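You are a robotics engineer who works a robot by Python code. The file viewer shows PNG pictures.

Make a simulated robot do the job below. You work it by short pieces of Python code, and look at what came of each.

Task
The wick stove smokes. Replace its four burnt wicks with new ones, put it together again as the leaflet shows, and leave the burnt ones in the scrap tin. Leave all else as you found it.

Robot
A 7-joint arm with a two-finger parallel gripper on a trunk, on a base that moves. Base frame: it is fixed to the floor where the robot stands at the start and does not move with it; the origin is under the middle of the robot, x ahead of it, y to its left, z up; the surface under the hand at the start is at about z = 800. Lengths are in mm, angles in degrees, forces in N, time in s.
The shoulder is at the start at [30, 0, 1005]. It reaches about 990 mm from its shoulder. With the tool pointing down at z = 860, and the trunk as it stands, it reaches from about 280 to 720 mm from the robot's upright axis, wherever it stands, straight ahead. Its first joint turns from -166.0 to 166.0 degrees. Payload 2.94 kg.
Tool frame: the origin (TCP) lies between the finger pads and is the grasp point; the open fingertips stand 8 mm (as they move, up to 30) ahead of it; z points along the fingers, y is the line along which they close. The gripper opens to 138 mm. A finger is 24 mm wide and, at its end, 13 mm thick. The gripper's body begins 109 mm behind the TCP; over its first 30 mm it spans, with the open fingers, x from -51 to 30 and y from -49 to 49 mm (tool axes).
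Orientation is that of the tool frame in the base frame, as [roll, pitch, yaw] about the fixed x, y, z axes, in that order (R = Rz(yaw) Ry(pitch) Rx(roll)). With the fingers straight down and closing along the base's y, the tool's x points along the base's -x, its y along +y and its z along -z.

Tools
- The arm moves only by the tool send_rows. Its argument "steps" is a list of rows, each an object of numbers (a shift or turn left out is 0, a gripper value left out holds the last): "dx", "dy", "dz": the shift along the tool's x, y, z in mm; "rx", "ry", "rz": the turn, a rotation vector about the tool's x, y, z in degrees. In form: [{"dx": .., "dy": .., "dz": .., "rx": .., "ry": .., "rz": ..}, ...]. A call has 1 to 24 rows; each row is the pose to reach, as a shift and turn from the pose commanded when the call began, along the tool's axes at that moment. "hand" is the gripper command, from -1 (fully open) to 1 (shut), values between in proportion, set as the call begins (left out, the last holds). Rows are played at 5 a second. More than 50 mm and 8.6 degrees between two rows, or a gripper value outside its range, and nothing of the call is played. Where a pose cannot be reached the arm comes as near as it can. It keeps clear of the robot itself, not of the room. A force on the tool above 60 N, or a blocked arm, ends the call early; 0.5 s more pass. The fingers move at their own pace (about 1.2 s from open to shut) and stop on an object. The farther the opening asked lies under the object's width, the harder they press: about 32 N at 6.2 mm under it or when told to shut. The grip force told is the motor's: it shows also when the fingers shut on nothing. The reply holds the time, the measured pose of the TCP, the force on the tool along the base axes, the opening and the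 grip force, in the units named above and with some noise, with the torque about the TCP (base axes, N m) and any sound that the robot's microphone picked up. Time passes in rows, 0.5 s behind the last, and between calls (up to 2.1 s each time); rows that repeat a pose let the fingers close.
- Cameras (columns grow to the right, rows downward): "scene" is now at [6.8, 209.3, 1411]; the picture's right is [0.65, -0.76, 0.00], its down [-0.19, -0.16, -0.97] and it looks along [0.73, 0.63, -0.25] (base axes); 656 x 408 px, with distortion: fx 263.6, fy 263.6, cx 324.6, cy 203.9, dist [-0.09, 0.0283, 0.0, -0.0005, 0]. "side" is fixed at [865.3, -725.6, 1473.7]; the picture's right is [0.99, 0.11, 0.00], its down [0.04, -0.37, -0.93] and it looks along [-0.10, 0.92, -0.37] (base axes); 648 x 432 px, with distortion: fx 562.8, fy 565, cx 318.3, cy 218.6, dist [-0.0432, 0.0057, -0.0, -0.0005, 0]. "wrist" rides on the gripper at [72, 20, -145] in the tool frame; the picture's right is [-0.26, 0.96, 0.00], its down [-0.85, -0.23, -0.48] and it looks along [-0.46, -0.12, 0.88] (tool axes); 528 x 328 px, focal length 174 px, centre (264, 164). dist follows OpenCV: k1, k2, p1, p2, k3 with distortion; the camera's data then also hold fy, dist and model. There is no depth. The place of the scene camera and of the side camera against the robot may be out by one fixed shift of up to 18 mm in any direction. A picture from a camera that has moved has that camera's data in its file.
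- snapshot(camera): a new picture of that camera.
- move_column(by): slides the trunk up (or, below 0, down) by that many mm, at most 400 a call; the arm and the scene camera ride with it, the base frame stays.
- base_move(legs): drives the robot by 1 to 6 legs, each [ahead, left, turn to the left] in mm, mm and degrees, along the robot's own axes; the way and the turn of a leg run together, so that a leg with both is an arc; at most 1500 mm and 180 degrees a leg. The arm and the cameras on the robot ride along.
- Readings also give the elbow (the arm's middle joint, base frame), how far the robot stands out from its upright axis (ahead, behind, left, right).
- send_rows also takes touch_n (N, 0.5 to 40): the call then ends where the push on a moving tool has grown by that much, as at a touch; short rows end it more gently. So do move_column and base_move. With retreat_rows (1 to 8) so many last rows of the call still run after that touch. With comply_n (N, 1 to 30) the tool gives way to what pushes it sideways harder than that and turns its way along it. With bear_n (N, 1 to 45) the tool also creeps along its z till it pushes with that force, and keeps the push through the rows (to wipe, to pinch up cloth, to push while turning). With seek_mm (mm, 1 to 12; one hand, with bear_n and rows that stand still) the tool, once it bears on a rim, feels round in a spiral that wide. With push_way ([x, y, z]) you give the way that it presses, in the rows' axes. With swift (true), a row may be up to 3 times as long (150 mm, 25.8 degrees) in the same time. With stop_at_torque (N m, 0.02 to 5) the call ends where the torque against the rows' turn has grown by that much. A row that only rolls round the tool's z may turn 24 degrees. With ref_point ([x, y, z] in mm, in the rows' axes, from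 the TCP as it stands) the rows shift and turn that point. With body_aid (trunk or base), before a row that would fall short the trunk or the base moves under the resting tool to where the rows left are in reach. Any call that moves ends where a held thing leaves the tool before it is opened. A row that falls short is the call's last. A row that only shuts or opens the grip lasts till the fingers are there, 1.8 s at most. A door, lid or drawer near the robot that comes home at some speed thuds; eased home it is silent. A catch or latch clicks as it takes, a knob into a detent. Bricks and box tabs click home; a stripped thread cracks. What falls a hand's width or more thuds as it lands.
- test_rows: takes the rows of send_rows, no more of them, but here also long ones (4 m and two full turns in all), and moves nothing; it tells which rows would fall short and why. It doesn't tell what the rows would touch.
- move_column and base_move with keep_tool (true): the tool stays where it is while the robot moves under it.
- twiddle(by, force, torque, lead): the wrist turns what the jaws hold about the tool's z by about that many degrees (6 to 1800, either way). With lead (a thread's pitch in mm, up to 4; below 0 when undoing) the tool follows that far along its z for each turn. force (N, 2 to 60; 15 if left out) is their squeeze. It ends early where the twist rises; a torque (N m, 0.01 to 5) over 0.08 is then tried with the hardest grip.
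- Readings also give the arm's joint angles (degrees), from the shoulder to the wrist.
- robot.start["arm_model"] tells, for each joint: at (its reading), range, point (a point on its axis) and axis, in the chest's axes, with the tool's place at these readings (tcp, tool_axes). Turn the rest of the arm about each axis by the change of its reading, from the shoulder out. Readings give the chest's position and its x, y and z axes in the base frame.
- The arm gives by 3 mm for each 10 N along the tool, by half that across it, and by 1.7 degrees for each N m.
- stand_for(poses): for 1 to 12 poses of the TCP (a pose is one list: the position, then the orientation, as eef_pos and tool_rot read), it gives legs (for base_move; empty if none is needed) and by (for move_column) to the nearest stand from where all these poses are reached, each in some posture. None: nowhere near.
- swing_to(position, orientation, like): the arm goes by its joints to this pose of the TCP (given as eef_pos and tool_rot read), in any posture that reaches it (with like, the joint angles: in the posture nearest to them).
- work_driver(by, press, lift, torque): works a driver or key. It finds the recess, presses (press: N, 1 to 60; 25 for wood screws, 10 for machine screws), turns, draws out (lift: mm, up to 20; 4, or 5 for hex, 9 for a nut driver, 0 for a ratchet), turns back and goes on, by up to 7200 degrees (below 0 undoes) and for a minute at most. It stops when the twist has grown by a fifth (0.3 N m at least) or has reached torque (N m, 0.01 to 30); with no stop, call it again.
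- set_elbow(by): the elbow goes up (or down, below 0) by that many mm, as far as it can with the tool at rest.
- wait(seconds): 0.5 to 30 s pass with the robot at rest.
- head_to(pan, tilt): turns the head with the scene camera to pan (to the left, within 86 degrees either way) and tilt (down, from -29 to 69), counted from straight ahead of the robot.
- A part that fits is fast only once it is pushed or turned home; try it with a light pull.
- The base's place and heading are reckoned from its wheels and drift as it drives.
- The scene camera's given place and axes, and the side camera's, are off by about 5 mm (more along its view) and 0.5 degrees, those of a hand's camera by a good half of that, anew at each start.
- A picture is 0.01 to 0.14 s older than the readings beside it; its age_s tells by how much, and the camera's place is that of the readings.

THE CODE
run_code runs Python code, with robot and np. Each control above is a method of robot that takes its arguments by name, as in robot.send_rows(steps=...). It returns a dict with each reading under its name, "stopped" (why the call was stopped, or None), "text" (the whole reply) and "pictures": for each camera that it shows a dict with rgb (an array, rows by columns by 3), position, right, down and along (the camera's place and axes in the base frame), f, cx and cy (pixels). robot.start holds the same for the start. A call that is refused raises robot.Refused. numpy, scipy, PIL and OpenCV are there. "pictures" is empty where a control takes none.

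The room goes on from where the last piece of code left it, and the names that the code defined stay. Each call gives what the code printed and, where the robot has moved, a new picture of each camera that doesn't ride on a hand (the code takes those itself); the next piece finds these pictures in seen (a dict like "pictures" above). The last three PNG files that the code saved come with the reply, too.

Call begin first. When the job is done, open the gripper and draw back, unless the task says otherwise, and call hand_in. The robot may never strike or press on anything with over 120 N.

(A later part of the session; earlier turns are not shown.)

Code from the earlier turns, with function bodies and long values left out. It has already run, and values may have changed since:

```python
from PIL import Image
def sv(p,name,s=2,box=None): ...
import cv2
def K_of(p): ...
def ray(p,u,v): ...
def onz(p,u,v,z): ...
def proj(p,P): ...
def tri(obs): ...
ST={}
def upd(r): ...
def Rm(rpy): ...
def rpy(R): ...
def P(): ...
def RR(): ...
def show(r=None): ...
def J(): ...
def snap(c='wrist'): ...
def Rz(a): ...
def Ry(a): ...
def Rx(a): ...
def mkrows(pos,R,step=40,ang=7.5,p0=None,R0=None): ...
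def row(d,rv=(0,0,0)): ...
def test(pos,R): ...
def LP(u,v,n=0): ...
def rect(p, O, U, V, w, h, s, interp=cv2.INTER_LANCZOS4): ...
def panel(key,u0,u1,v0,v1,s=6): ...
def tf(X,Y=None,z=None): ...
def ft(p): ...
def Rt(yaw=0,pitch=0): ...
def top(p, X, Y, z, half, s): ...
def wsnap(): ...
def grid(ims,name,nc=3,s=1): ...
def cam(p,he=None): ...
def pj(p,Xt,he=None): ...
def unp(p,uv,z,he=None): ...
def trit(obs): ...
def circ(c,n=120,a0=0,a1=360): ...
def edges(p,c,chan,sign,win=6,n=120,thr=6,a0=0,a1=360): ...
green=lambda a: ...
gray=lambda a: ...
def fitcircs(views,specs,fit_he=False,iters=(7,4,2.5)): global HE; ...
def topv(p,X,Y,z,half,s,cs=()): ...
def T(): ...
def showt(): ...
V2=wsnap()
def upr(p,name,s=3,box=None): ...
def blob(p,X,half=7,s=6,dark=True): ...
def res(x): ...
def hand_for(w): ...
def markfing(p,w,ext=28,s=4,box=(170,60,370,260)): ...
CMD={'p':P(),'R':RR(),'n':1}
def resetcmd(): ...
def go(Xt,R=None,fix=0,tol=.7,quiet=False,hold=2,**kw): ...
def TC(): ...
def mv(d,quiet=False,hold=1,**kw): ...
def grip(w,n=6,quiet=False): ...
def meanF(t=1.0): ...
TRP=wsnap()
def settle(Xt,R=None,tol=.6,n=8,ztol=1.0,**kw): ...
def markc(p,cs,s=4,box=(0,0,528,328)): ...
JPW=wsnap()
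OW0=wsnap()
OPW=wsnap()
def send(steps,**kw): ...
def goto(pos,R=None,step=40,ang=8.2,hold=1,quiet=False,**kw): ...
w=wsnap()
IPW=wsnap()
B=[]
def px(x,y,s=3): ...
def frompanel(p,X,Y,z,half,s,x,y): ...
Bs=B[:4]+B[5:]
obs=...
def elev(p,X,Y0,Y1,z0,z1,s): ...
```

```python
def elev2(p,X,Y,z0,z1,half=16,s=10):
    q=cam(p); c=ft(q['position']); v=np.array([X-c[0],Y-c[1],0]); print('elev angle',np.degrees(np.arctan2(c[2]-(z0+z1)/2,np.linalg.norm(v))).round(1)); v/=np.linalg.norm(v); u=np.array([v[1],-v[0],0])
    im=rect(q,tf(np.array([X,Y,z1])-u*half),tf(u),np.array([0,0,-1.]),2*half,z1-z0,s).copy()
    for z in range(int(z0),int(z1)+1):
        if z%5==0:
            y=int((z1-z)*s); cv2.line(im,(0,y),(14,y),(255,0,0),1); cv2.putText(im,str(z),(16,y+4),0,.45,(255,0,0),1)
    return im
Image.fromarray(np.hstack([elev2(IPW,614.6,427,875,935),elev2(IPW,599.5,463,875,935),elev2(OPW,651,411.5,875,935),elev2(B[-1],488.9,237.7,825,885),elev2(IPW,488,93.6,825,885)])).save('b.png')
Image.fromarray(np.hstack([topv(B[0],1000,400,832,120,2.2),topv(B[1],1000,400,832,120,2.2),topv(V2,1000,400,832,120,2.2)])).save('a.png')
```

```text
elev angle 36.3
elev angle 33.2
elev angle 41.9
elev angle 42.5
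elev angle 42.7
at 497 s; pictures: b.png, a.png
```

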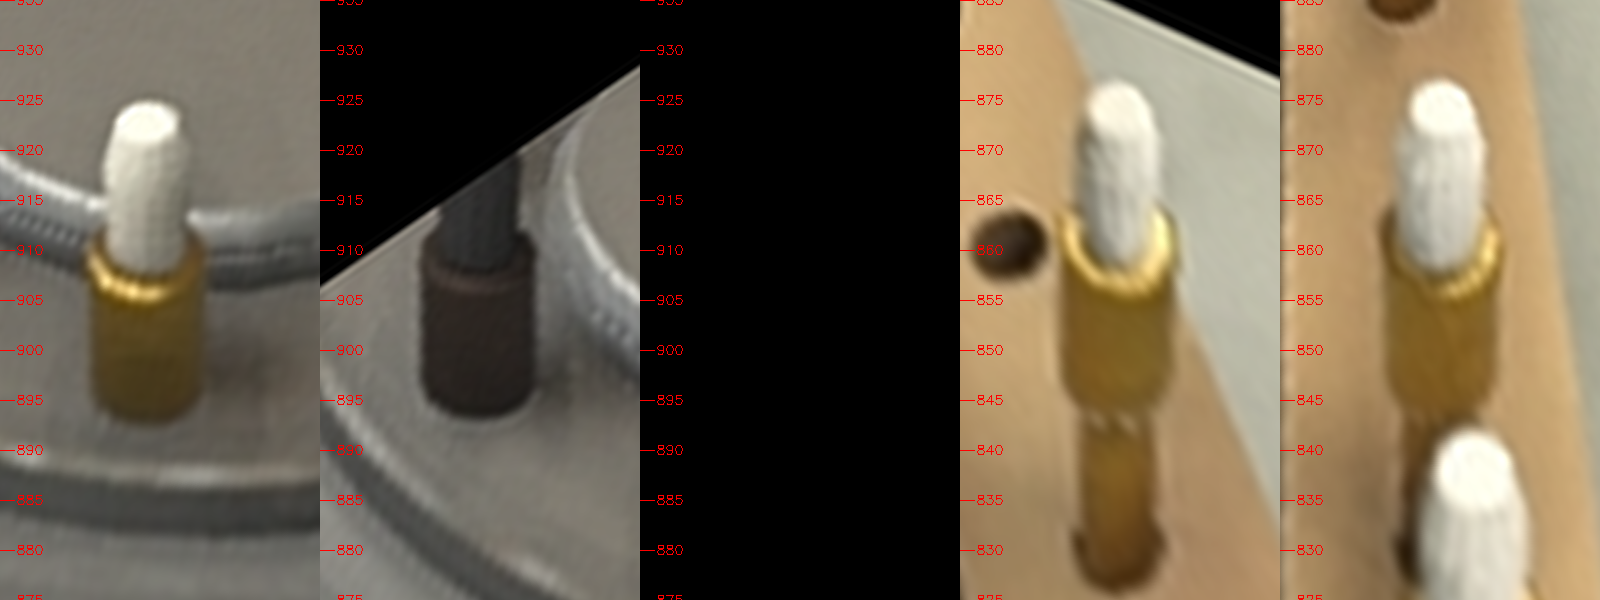

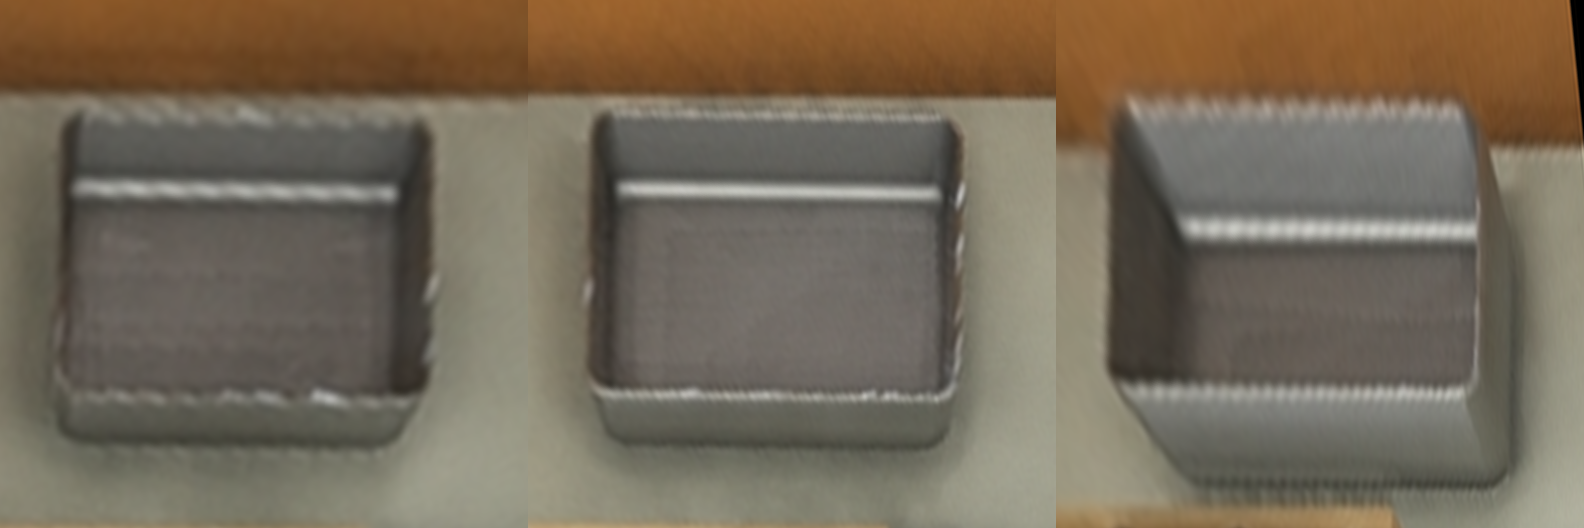

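```python
go([651,463.5,975],Rt(0),step=10,quiet=True,hold=0)
grip(22,quiet=True)
WC=np.array([651,463.2]); WR=51.3
def wpos(a): return WC+WR*np.array([np.cos(np.radians(a)),np.sin(np.radians(a))])
x=wpos(180)
go([*x,975],Rt(0),step=15,quiet=True,hold=0)
go([*x,958],Rt(0),step=5,touch_n=3,fix=2)
w=wsnap()
def zoom(p,Xt,half=28,s=10,marks=()):
    u,v=pj(p,Xt)[0]; box=(int(u)-half,int(v)-half,int(u)+half,int(v)+half)
    im=np.array(Image.fromarray(p['rgb']).crop(box).resize((2*half*s,2*half*s),Image.BICUBIC))
    for c in marks:
        pts=circ(c,12) if len(c)==4 else np.array([c],float)
        for u,v in pj(p,pts): cv2.circle(im,(int((u+.5-box[0])*s),int((v+.5-box[1])*s)),2,(255,0,0),-1)
    return im
def wickmarks(x,zb=896.3): return [[*x,zb,5.7],[*x,zb+13.3,5.7],[*x,zb+26.4]]
sv(zoom(w,[*x,910],45,10,wickmarks(x)),'a',1)
```

```text
t 504.2 T [599.9 464.7 958.3] e [-0.   0.   0.1] F [-0.8  0.1  1.3] Tq [0.01, -0.02, -0.01] w 21.7 gf 0.0 stop None ['mean force: [0.12, -0.16, 0.09]']
at 504 s; pictures: scene, side, a.png
```

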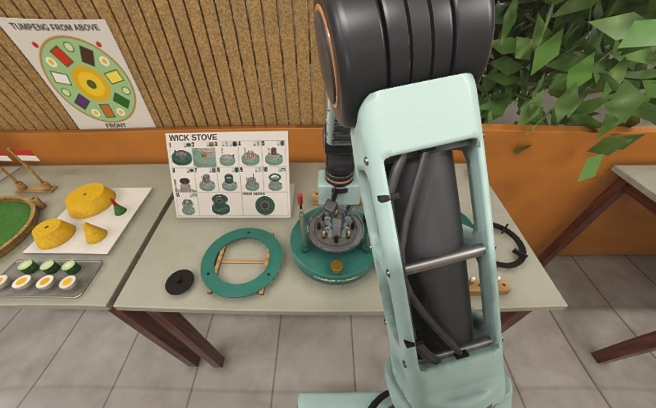

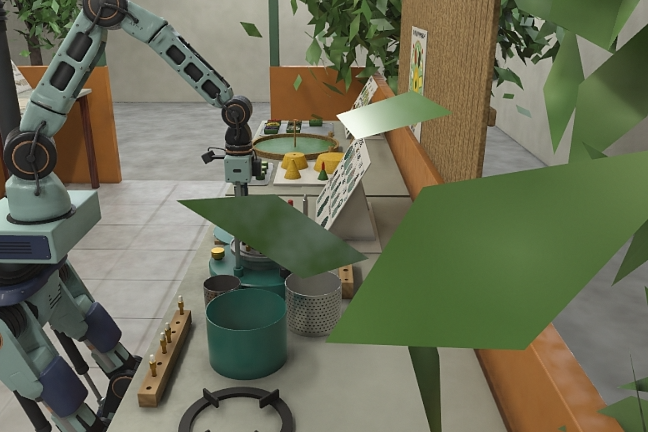

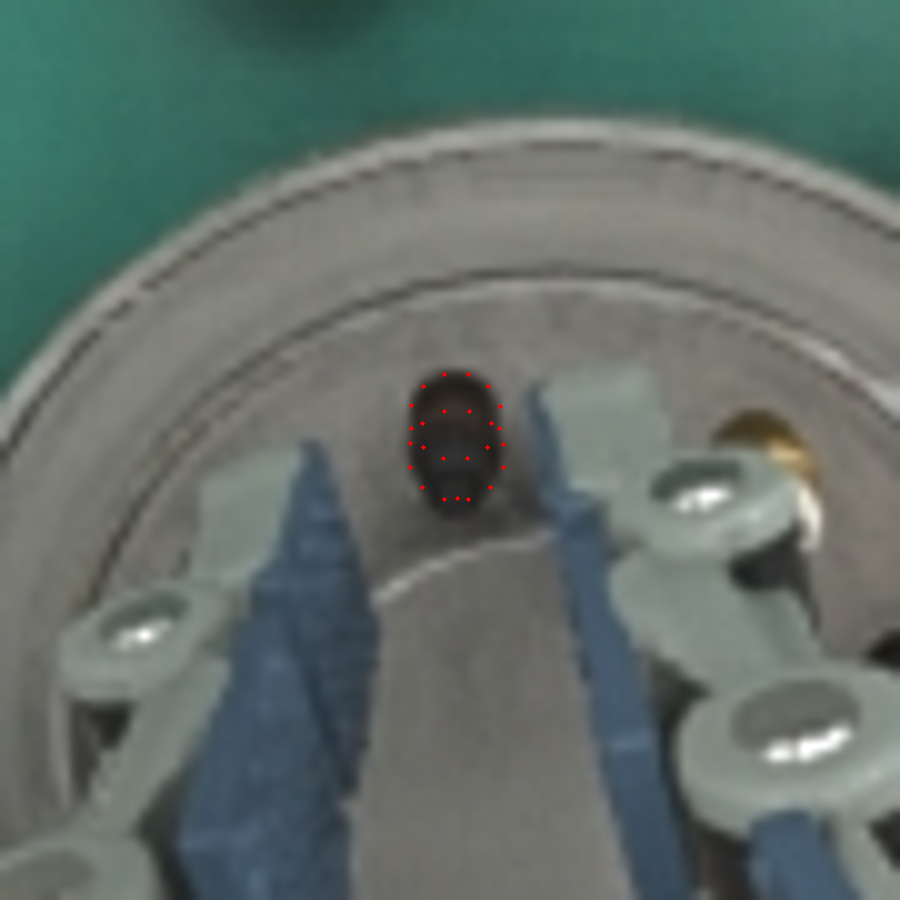

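```python
def settle2(Xt,R=None,tol=(1.0,.5,1.0),n=14,**kw):
    Xt=np.array(Xt,float); R=CMD['R'] if R is None else R; es=[]
    for i in range(n+1):
        e=Xt-T()
        if (np.abs(e)<tol).all() or i==n: break
        es.append(e)
        r=goto(tf(Xt+.15*e+np.random.randn(3)*.05),R,hold=0,**kw)
        if r['stopped']: break
    print('settled after',len(es),end=' '); showt()
go([*x,931],Rt(0),step=2.5,touch_n=2.5)
if not ST['stopped']:
    settle2([*x,930.5],Rt(0),touch_n=2.5)
    K0=wsnap()
    grip(14,n=3,quiet=True);grip(0); K1=wsnap()
    grid([zoom(K0,[*x,910],45,8),zoom(K1,[*x,910],45,8)],'a',2)
```

```text
t 507.0 T [599.3 461.7 930.9] e [0.1 0.  0.1] F [0.7 0.7 0.3] Tq [-0.03, 0.04, 0.0] w 21.7 gf 0.0 stop None ['mean force: [-0.02, 0.13, -0.73]']
settled after 7 t 510.7 T [599.9 462.9 930.5] e [ 0.  -0.1  0.1] F [-0.3 -0.9  0.3] Tq [0.05, 0.02, 0.02] w 21.7 gf 0.1 stop None []
t 513.5 T [599.8 463.2 930.4] e [ 0.1 -0.1  0.1] F [-0.7  1.2  0.2] Tq [0.03, -0.0, 0.02] w 12.1 gf 32.1 stop None ['mean force: [-0.29, 1.15, -0.09]']
at 514 s; pictures: scene, side, a.png
```

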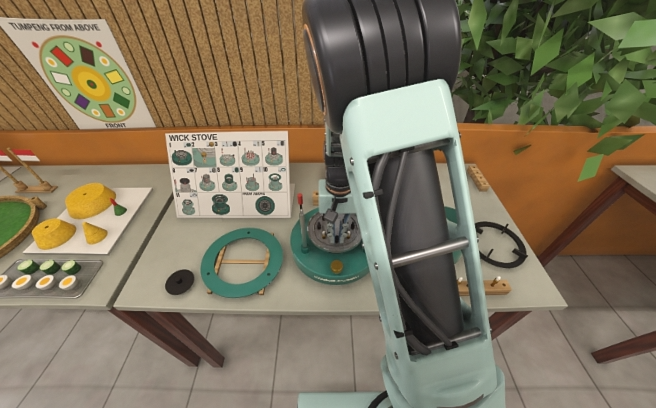

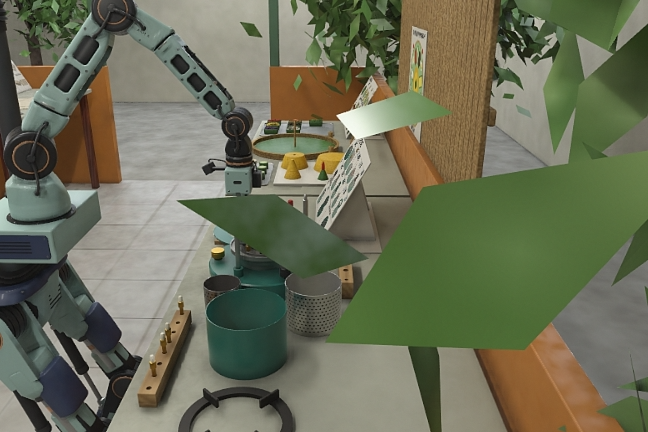

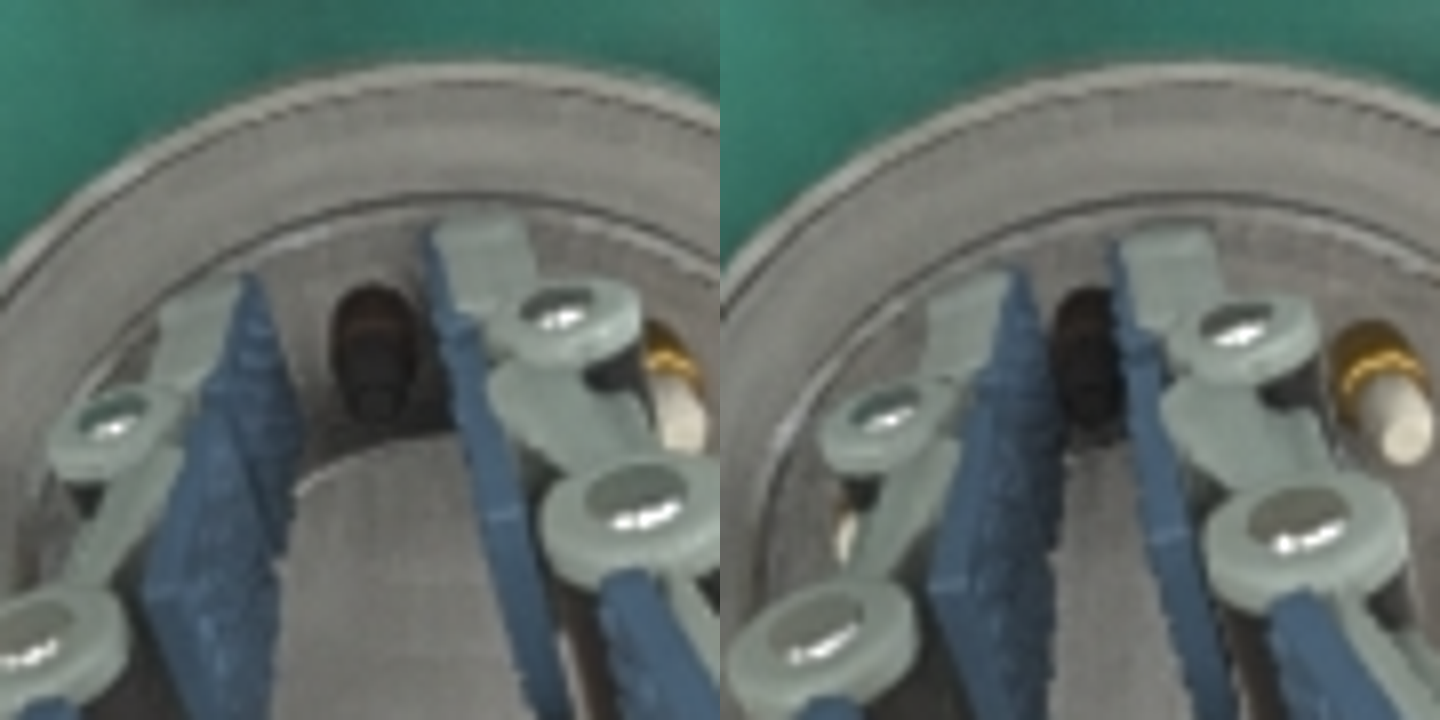

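```python
WPICK={180:T().copy()}
def up(dz,step=1.5,hold=2,**kw):
    n=int(np.ceil(abs(dz)/step)); d=CMD['R'].T@np.array([0,0,dz])
    r=send([row(d*(i+1)/n) for i in range(n)]+[row(d)]*hold,**kw); showt(); return r
up(3,1,hold=3,comply_n=2,touch_n=12)
up(6,1,hold=3,comply_n=2,touch_n=12)
K2=wsnap();sv(zoom(K2,[*x,910],45,8),'a',1)
```

```text
t 514.9 T [599.1 463.5 932.2] e [ 0.1 -0.1  0.1] F [-0.1 -0.4 -0.6] Tq [-0.02, 0.03, -0.01] w 12.1 gf 32.6 stop None ['mean force: [-0.12, 0.27, -0.02]']
t 516.9 T [598.6 462.1 939. ] e [ 0.  -0.1  0.1] F [-0.2 -0.8 -1.4] Tq [0.04, 0.01, -0.02] w 12.1 gf 32.0 stop None ['mean force: [0.25, 0.1, 0.13]']
at 517 s; pictures: scene, side, a.png
```

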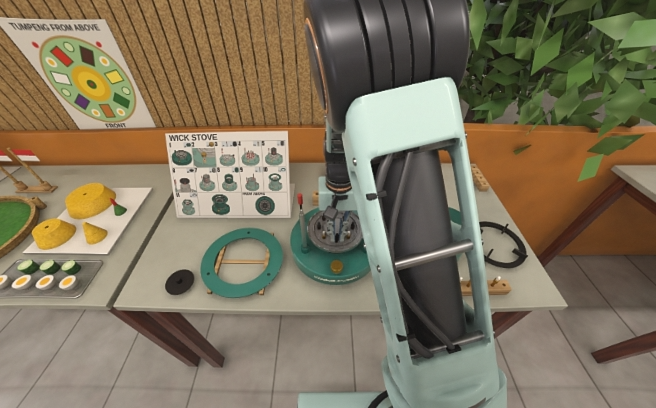

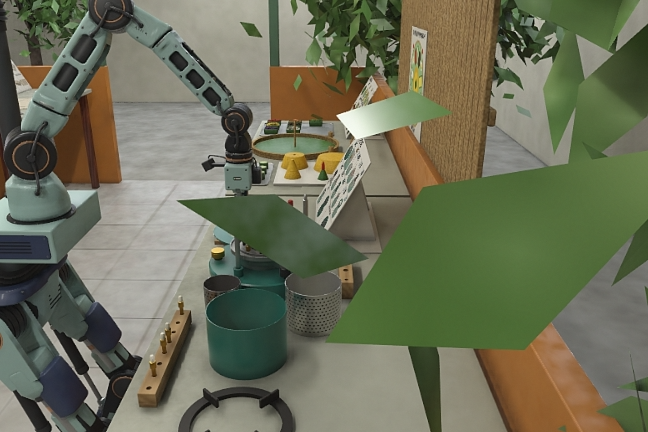

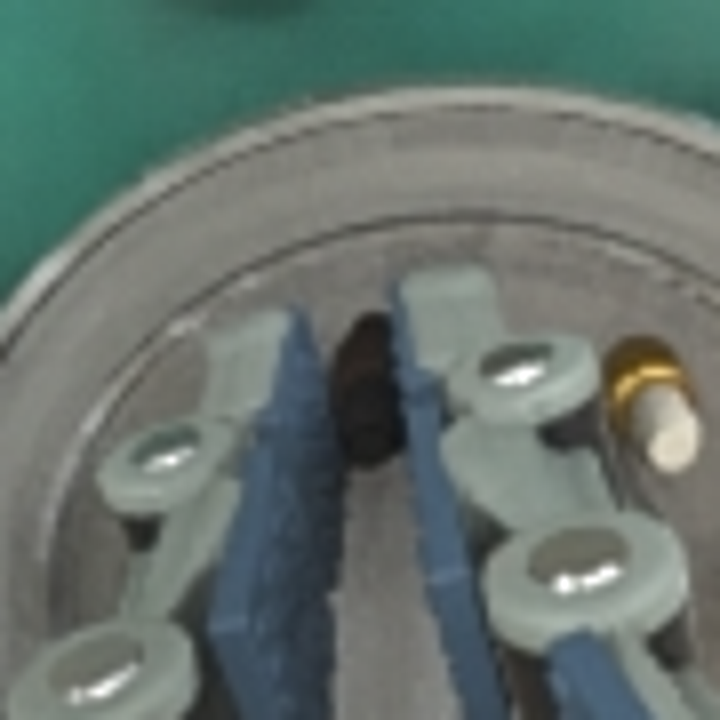

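```python
go([599.7,463.4,942],Rt(0),step=1.5,touch_n=6)
up(48,2.5,hold=2,comply_n=2,touch_n=8)
K3=wsnap()
go([599.7,463.4,1010],Rt(0),step=5,touch_n=4)
K4=wsnap()
grid([zoom(K3,[*x,930],45,8),zoom(K4,[*x,950],45,8,[[*x,896,4.5]])],'a',2)
```

```text
t 518.1 T [599.7 464.5 942.2] e [-0.5  0.3  0. ] F [-2.3 -1.1 -0.6] Tq [-0.15, 0.05, -0.03] w 12.1 gf 31.4 stop None ['mean force: [-1.72, -1.83, -0.61]']
t 522.7 T [600.4 465.2 989.8] e [-0.1  0.1  0. ] F [0.8 0.1 0.2] Tq [-0.01, -0.02, -0.01] w 12.1 gf 32.1 stop None ['mean force: [-0.04, -0.2, 0.08]']
t 524.3 T [ 601.1  463.2 1012.4] e [-0.1  0.1  0. ] F [0.2 0.6 0.1] Tq [-0.02, -0.01, -0.02] w 12.1 gf 32.0 stop None ['mean force: [-0.21, -0.05, 0.15]']
at 524 s; pictures: scene, side, a.png
```

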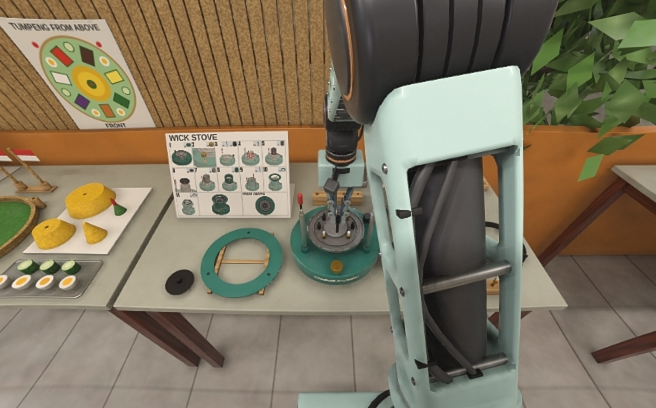

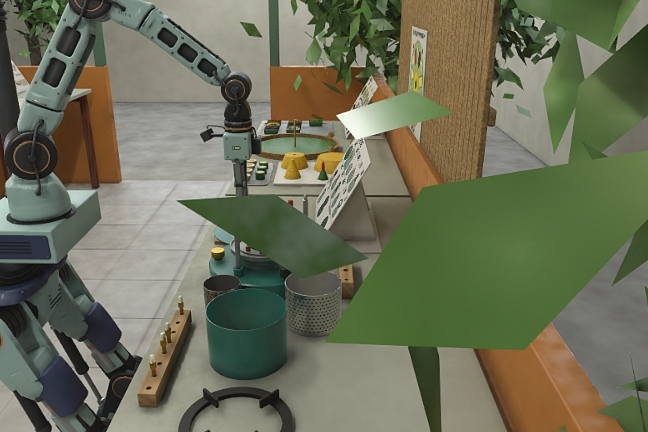

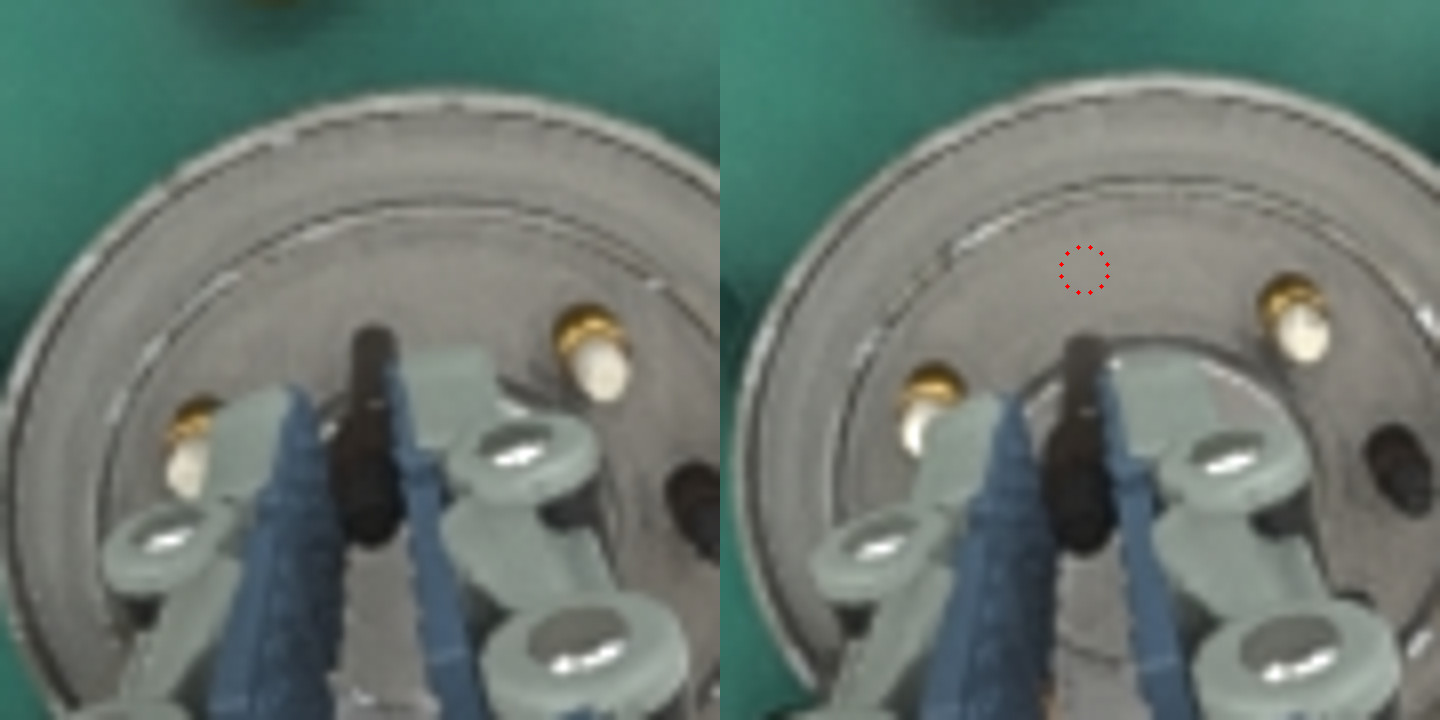

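```python
def enh(im,lo=None,hi=None):
    g=gray(im.astype(float)); h,wd=g.shape; c=np.median(g[h//3:2*h//3,wd//3:2*wd//3]); 
    return np.repeat(np.clip((g-c)*6+128,0,255).astype(np.uint8)[...,None],3,2)
go([600,463.4,1040],Rt(0),step=10,quiet=True,hold=0)
go([665,475,1000],Rt(0),step=10,quiet=True,hold=3); K5=wsnap()
a=topv(K4,*x,896,25,12);b=topv(K5,*x,896,25,12)
grid([a,b,enh(a),enh(b)],'a',2)
sv(K5,'w',4,(150,0,400,200))
```

```text
at 528 s; pictures: scene, side, a.png, w.png
```

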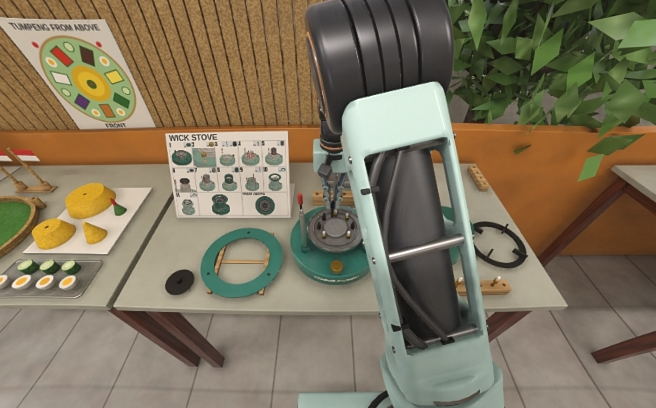

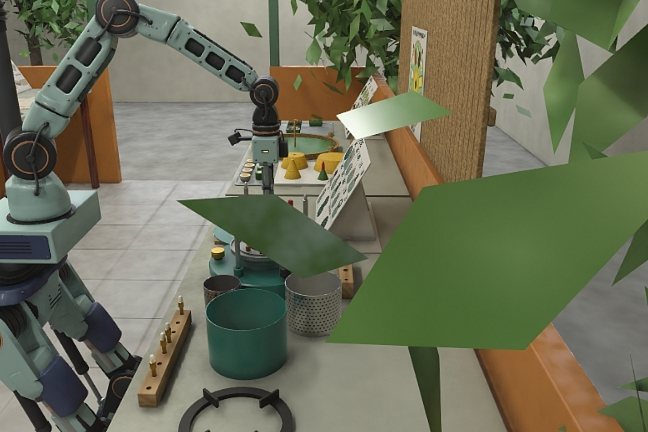

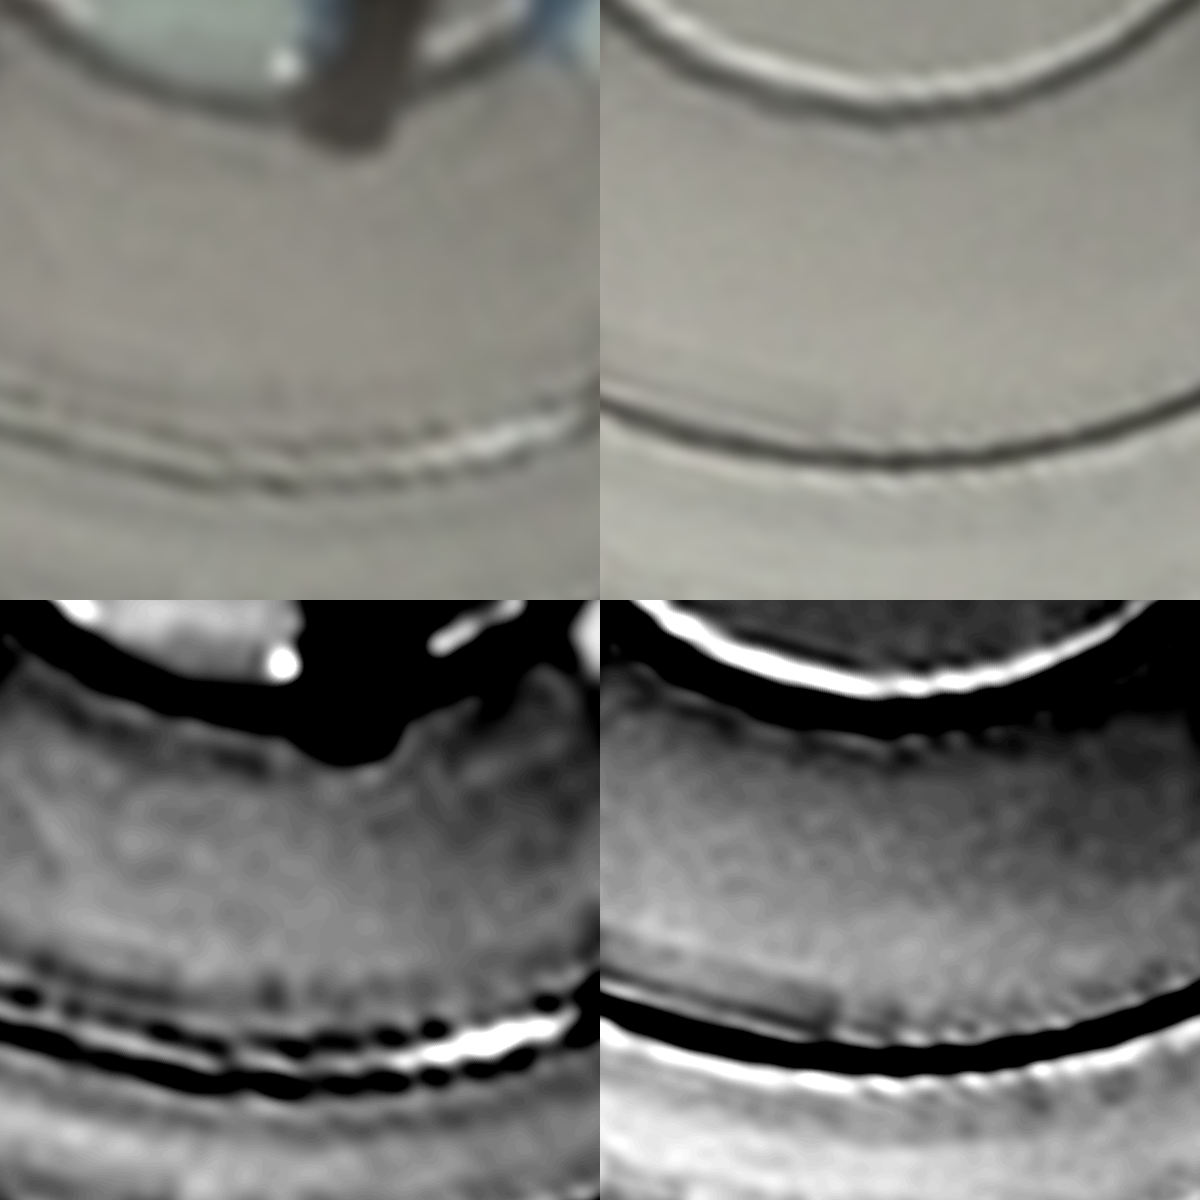

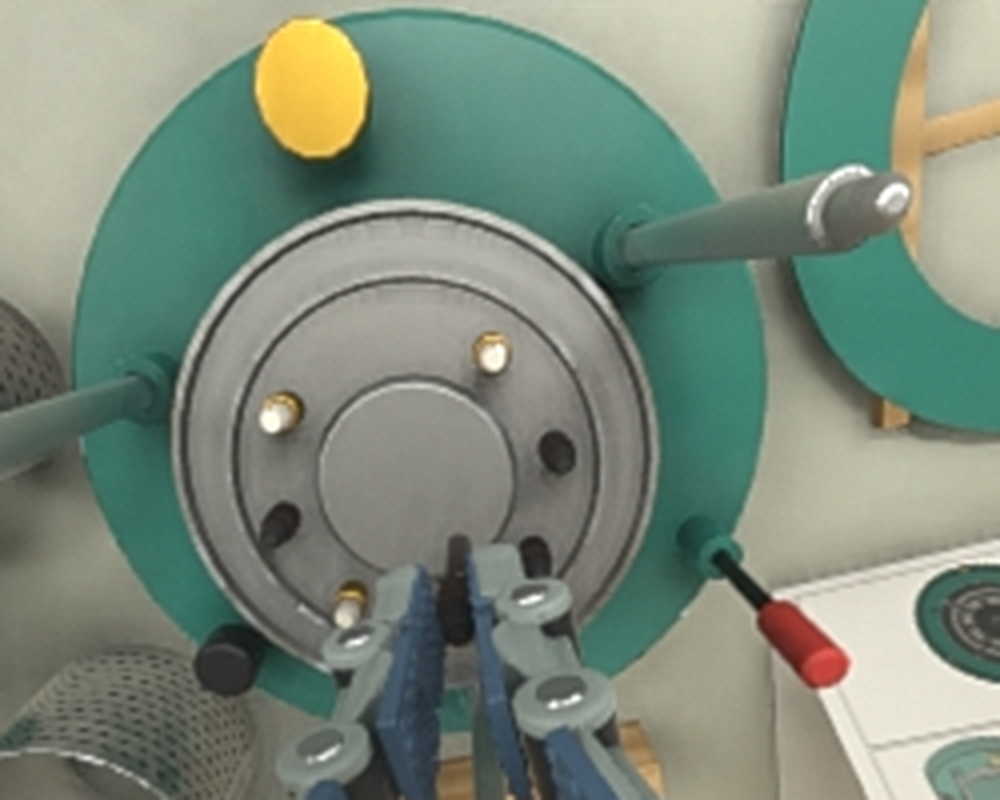

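```python
go([660,450,1125],Rt(0),step=20,quiet=True,hold=2); K6=wsnap()
def toolpt(p,v): return ft(p['tp']+p['tR']@np.array(v,float))
def inhand(p,z0=10,z1=90,half=14,s=10):
    # elevation of the plane through the tool axis facing the camera
    q=cam(p); c=p['tR'].T@(q['position']-p['tp']); u=np.array([-c[1],c[0],0]); u/=np.linalg.norm(u)
    im=rect(q,p['tp']+p['tR']@(np.array([0,0,z0])-u*half),p['tR']@u,p['tR'][:,2],2*half,z1-z0,s).copy()
    for z in range(z0,z1+1,10): cv2.line(im,(0,(z-z0)*s),(14,(z-z0)*s),(255,0,0),1); cv2.putText(im,str(z),(16,(z-z0)*s+4),0,.45,(255,0,0),1)
    for z in range(z0,z1,4): cv2.circle(im,(half*s,(z-z0)*s),1,(255,0,0),-1)
    return im
sv(np.hstack([inhand(K5,0,100),inhand(K6,0,100)]),'a',1)
sv(snap('side'),'d',10,(235,140,295,200))
test(tf(950,385,1000),Rt(0,40)); test(tf(987,385,865),Rt(0,40))
```

```text
every row is in reach
every row is in reach
at 529 s; pictures: scene, side, a.png, d.png
```

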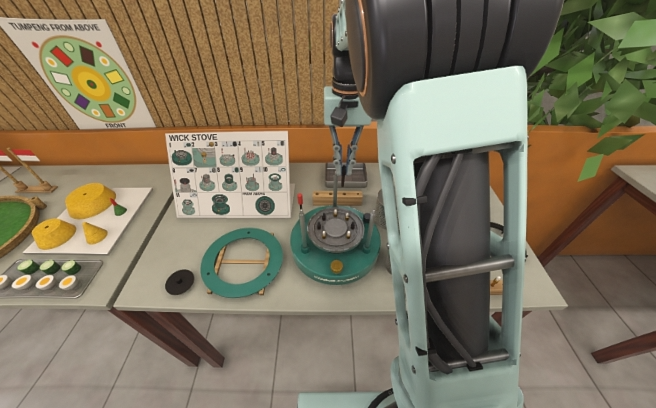

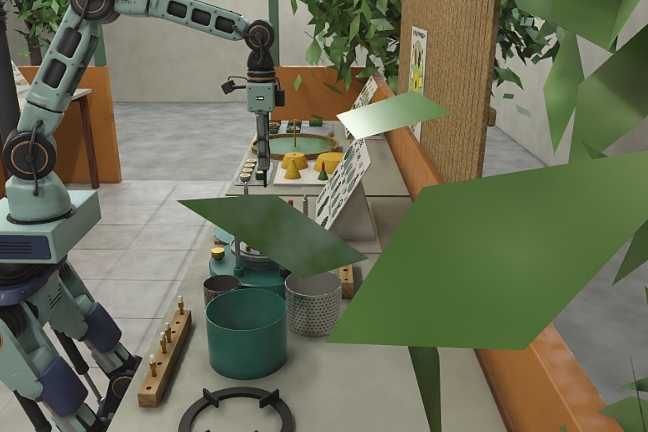

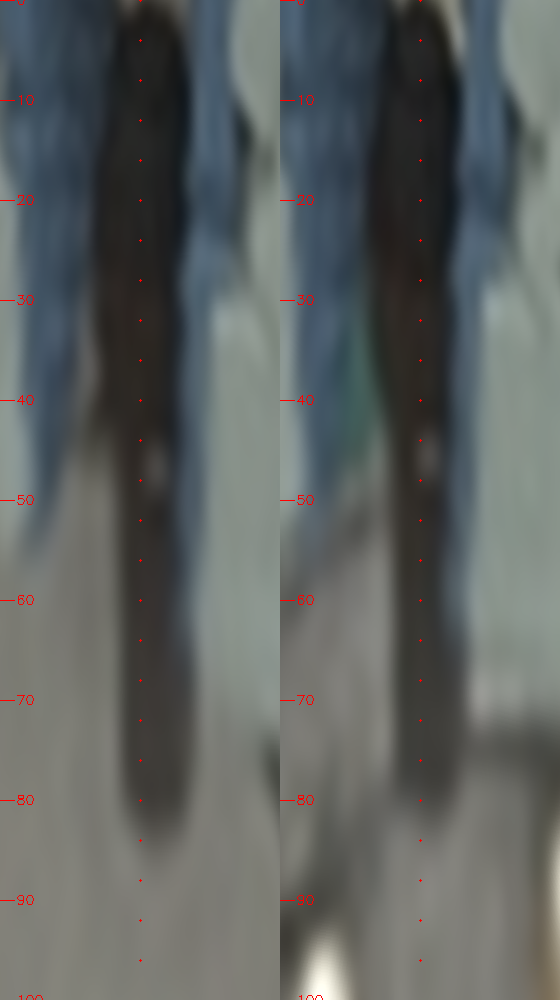

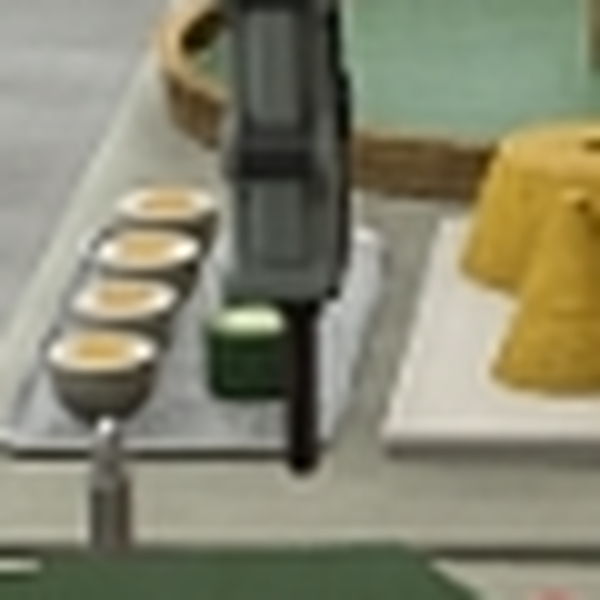

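```python
go([760,380,1130],Rt(0,15),step=30,quiet=True,hold=0)
go([930,380,1040],Rt(0,40),step=30,quiet=True,hold=0)
go([980,380,925],Rt(0,40),step=15);J()
w=wsnap();TW=w
def markp(p,pts,s=3,box=(0,0,528,328)):
    return markc(p,[list(q) for q in pts],s,box)
sv(markp(w,[[941,324,834],[941,493,834],[1067,324,834],[1067,493,834],[1030,380,803]]),'w',1)
```

```text
t 535.1 T [977.1 379.  923.9] e [  0.  -40.2   0.2] F [-0.2 -0.1  0.4] Tq [-0.04, -0.02, 0.02] w 12.1 gf 32.1 stop None ['mean force: [0.43, 0.18, -0.01]']
J [-5.8, 64.5, -11.5, 57.3, 23.8, 19.5, -15.5] elbow [438.4, 453.2, 1279.9] base [75.7, 384.7, 6.2] trunk [-377.0, 77.0]
at 535 s; pictures: scene, side, w.png
```

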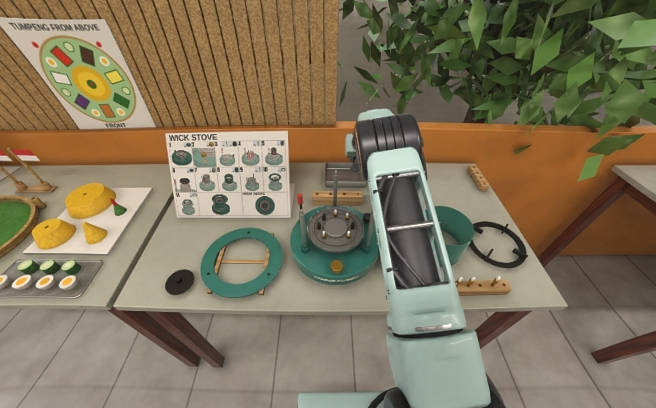

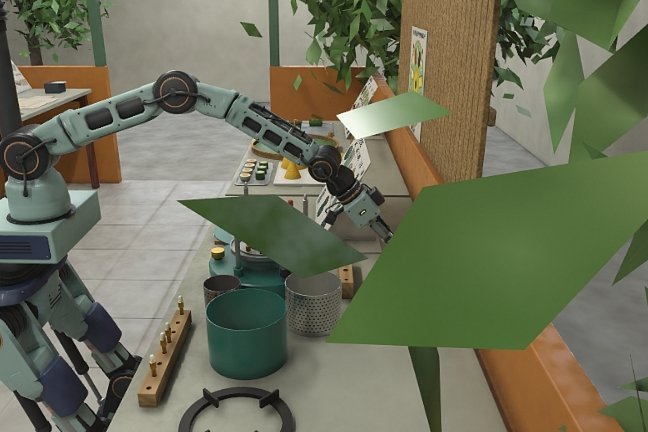

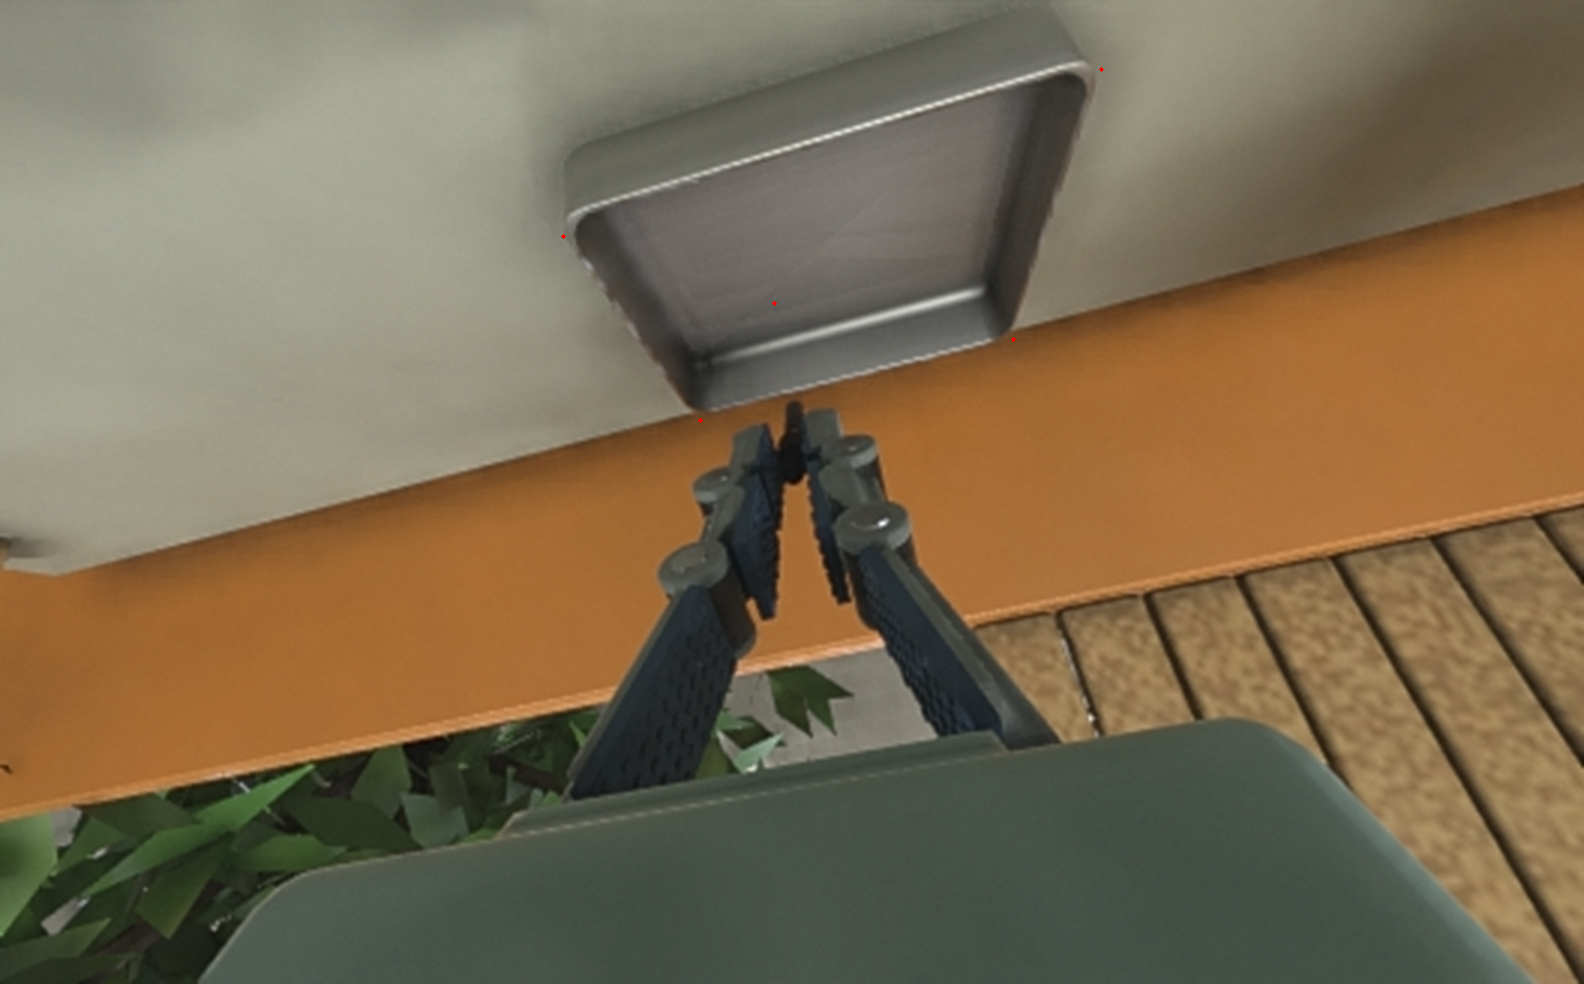

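```python
go([985,372,863],Rt(0,40),step=4,touch_n=2.5);J()
grip(24,n=5)
w=wsnap()
go([975,375,930],Rt(0,40),step=12,quiet=True)
w2=wsnap()
grid([p['rgb'][0:200,130:430] for p in(w,w2)],'w',2,2.6)
```

```text
t 538.8 T [988.1 369.9 865.5] e [  0.  -40.1   0.2] F [-0.1  0.1  0.3] Tq [0.01, -0.02, -0.03] w 12.1 gf 31.9 stop None ['mean force: [0.09, -0.11, -0.33]']
J [-3.9, 72.4, -10.0, 51.0, 23.7, 17.6, -16.2] elbow [456.2, 445.7, 1232.7] base [75.7, 384.7, 6.2] trunk [-377.0, 77.0]
t 540.2 T [987.2 370.8 863.4] e [  0.1 -39.9  -0.2] F [0.2 0.1 0.3] Tq [0.0, 0.0, 0.0] w 24.2 gf 0.0 stop None ['mean force: [-0.19, 0.18, -0.15]']
at 542 s; pictures: scene, side, w.png
```

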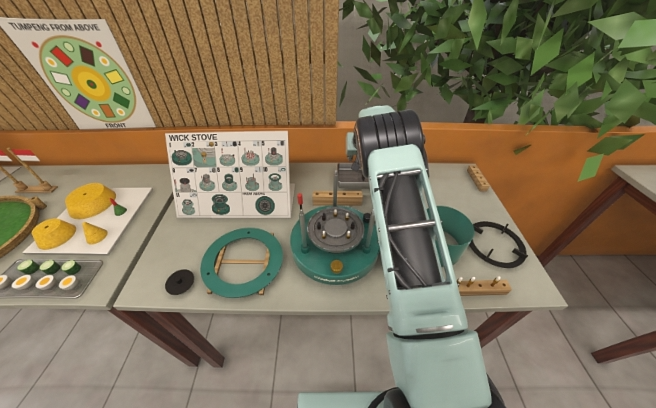

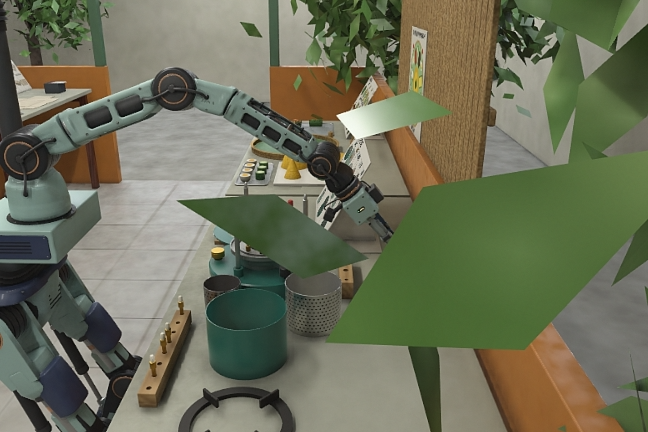

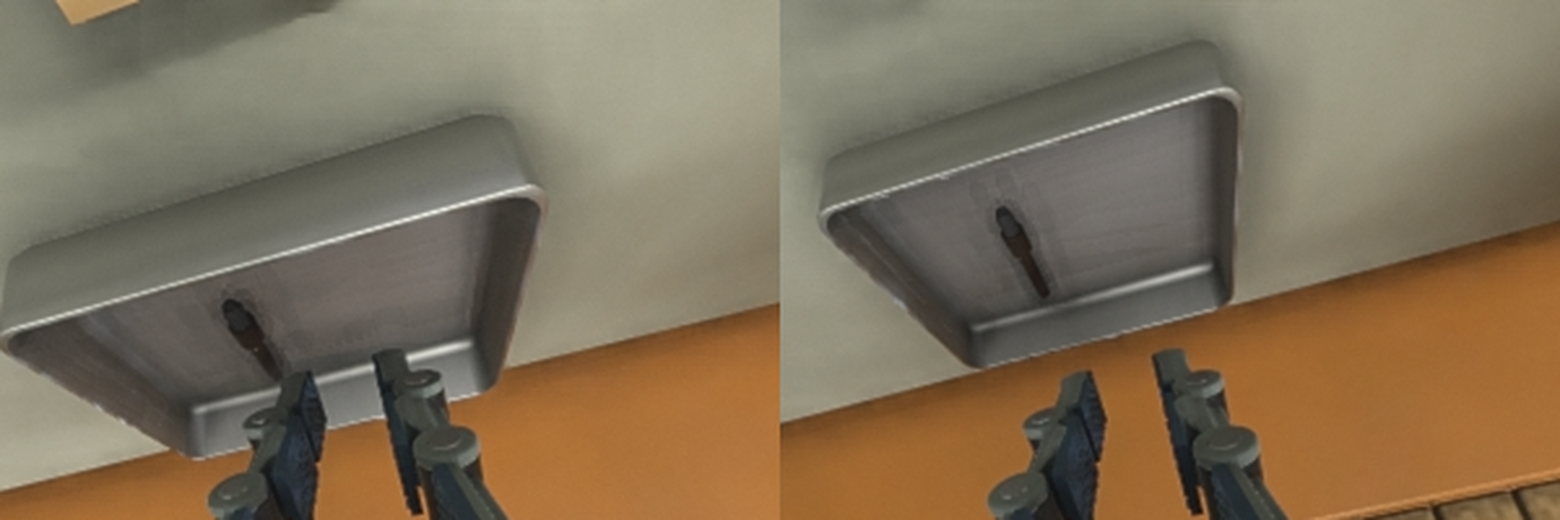

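```python
go([930,375,1040],Rt(0,40),step=30,quiet=True,hold=0)
go([760,340,1130],Rt(0,15),step=30,quiet=True,hold=0)
go([500,238,1130],Rt(0),step=40,quiet=True,hold=0)
go([490,238,1090],Rt(0),step=20)
for k in range(3):
    a=T().copy(); send([row((0,0,0))]*4,bear_n=2); print(T()-a,ST['tool_rot'],ST['stopped'],ST['time_s'])
print(ST['text'][-300:])
for k in range(3):
    a=T().copy(); send([row((0,0,1.5*(i+1))) for i in range(4)]); print('rows',T()-a)
showt()
```

```text
t 548.0 T [ 488.6  236.4 1089.3] e [0. 0. 0.] F [ 0.6  0.8 -0.1] Tq [-0.0, 0.05, 0.03] w 24.2 gf 0.0 stop None ['mean force: [0.13, 0.26, -0.04]']
[ 1.1 -0.3 -2.2] [180.0, 0.0, -173.7] None 549.1
[-1.4  1.5 -5.3] [180.0, 0.0, -173.7] None 550.2
[ 0.9 -0.4 -0.8] [180.0, 0.0, -173.7] None 551.2
he tool's z of: [200.0, -150.0]
trunk travel left (down, up): [-377.0, 77.0]
robot x, y, heading: [75.7, 384.7, 6.2]
stands out: [423.0, 283.0, 283.0, 283.0]
chest position: [74.7, 387.7, 1156.6]
chest axes: [[0.9943, 0.1063, 0.0], [-0.1063, 0.9943, 0.0], [0.0, 0.0, 1.0]]
head pan, tilt: [0.1, 44.9]
rows [-1.5  0.1 -5.1]
rows [ 0.4 -1.5 -8.9]
rows [ 0.4  0.9 -4.2]
t 554.5 T [ 488.4  236.6 1062.8] e [-0.1  0.   0. ] F [0.6 0.9 0.9] Tq [0.01, 0.03, 0.03] w 24.2 gf 0.2 stop None []
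at 555 s; pictures: scene, side
```

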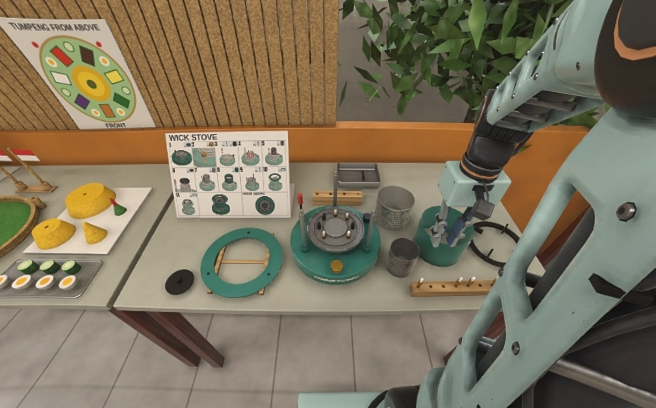

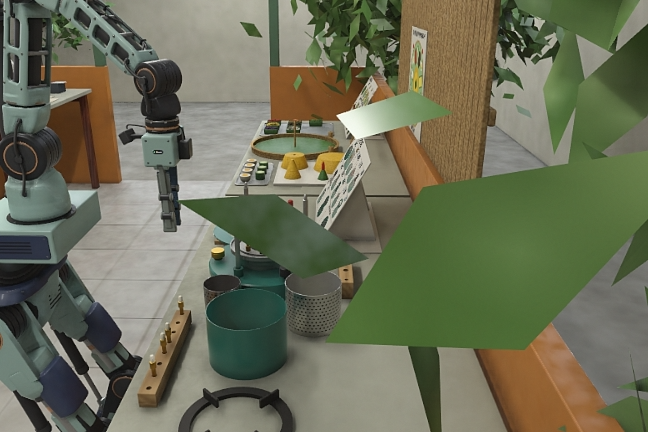

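```python
RK=[np.array([489.1,237.7]),np.array([488.5,129.6]),np.array([488.2,93.6]),np.array([487.8,21.6])]
y=RK[0]
go([*y,930],Rt(0),step=20,quiet=True,hold=0)
go([*y,909],Rt(0),step=5,touch_n=3,fix=2)
N0=wsnap()
def rackmarks(y): return [[*y,830,4.6]]+wickmarks(y,847.7)
sv(zoom(N0,[*y,855],35,12,rackmarks(y)),'a',1)
```

```text
t 559.5 T [488.3 238.7 908.6] e [-0.1  0.1  0.1] F [-0.6  0.2 -0.5] Tq [-0.01, 0.01, 0.03] w 24.2 gf 0.1 stop None ['mean force: [-0.26, 0.1, 0.24]']
at 560 s; pictures: scene, side, a.png
```

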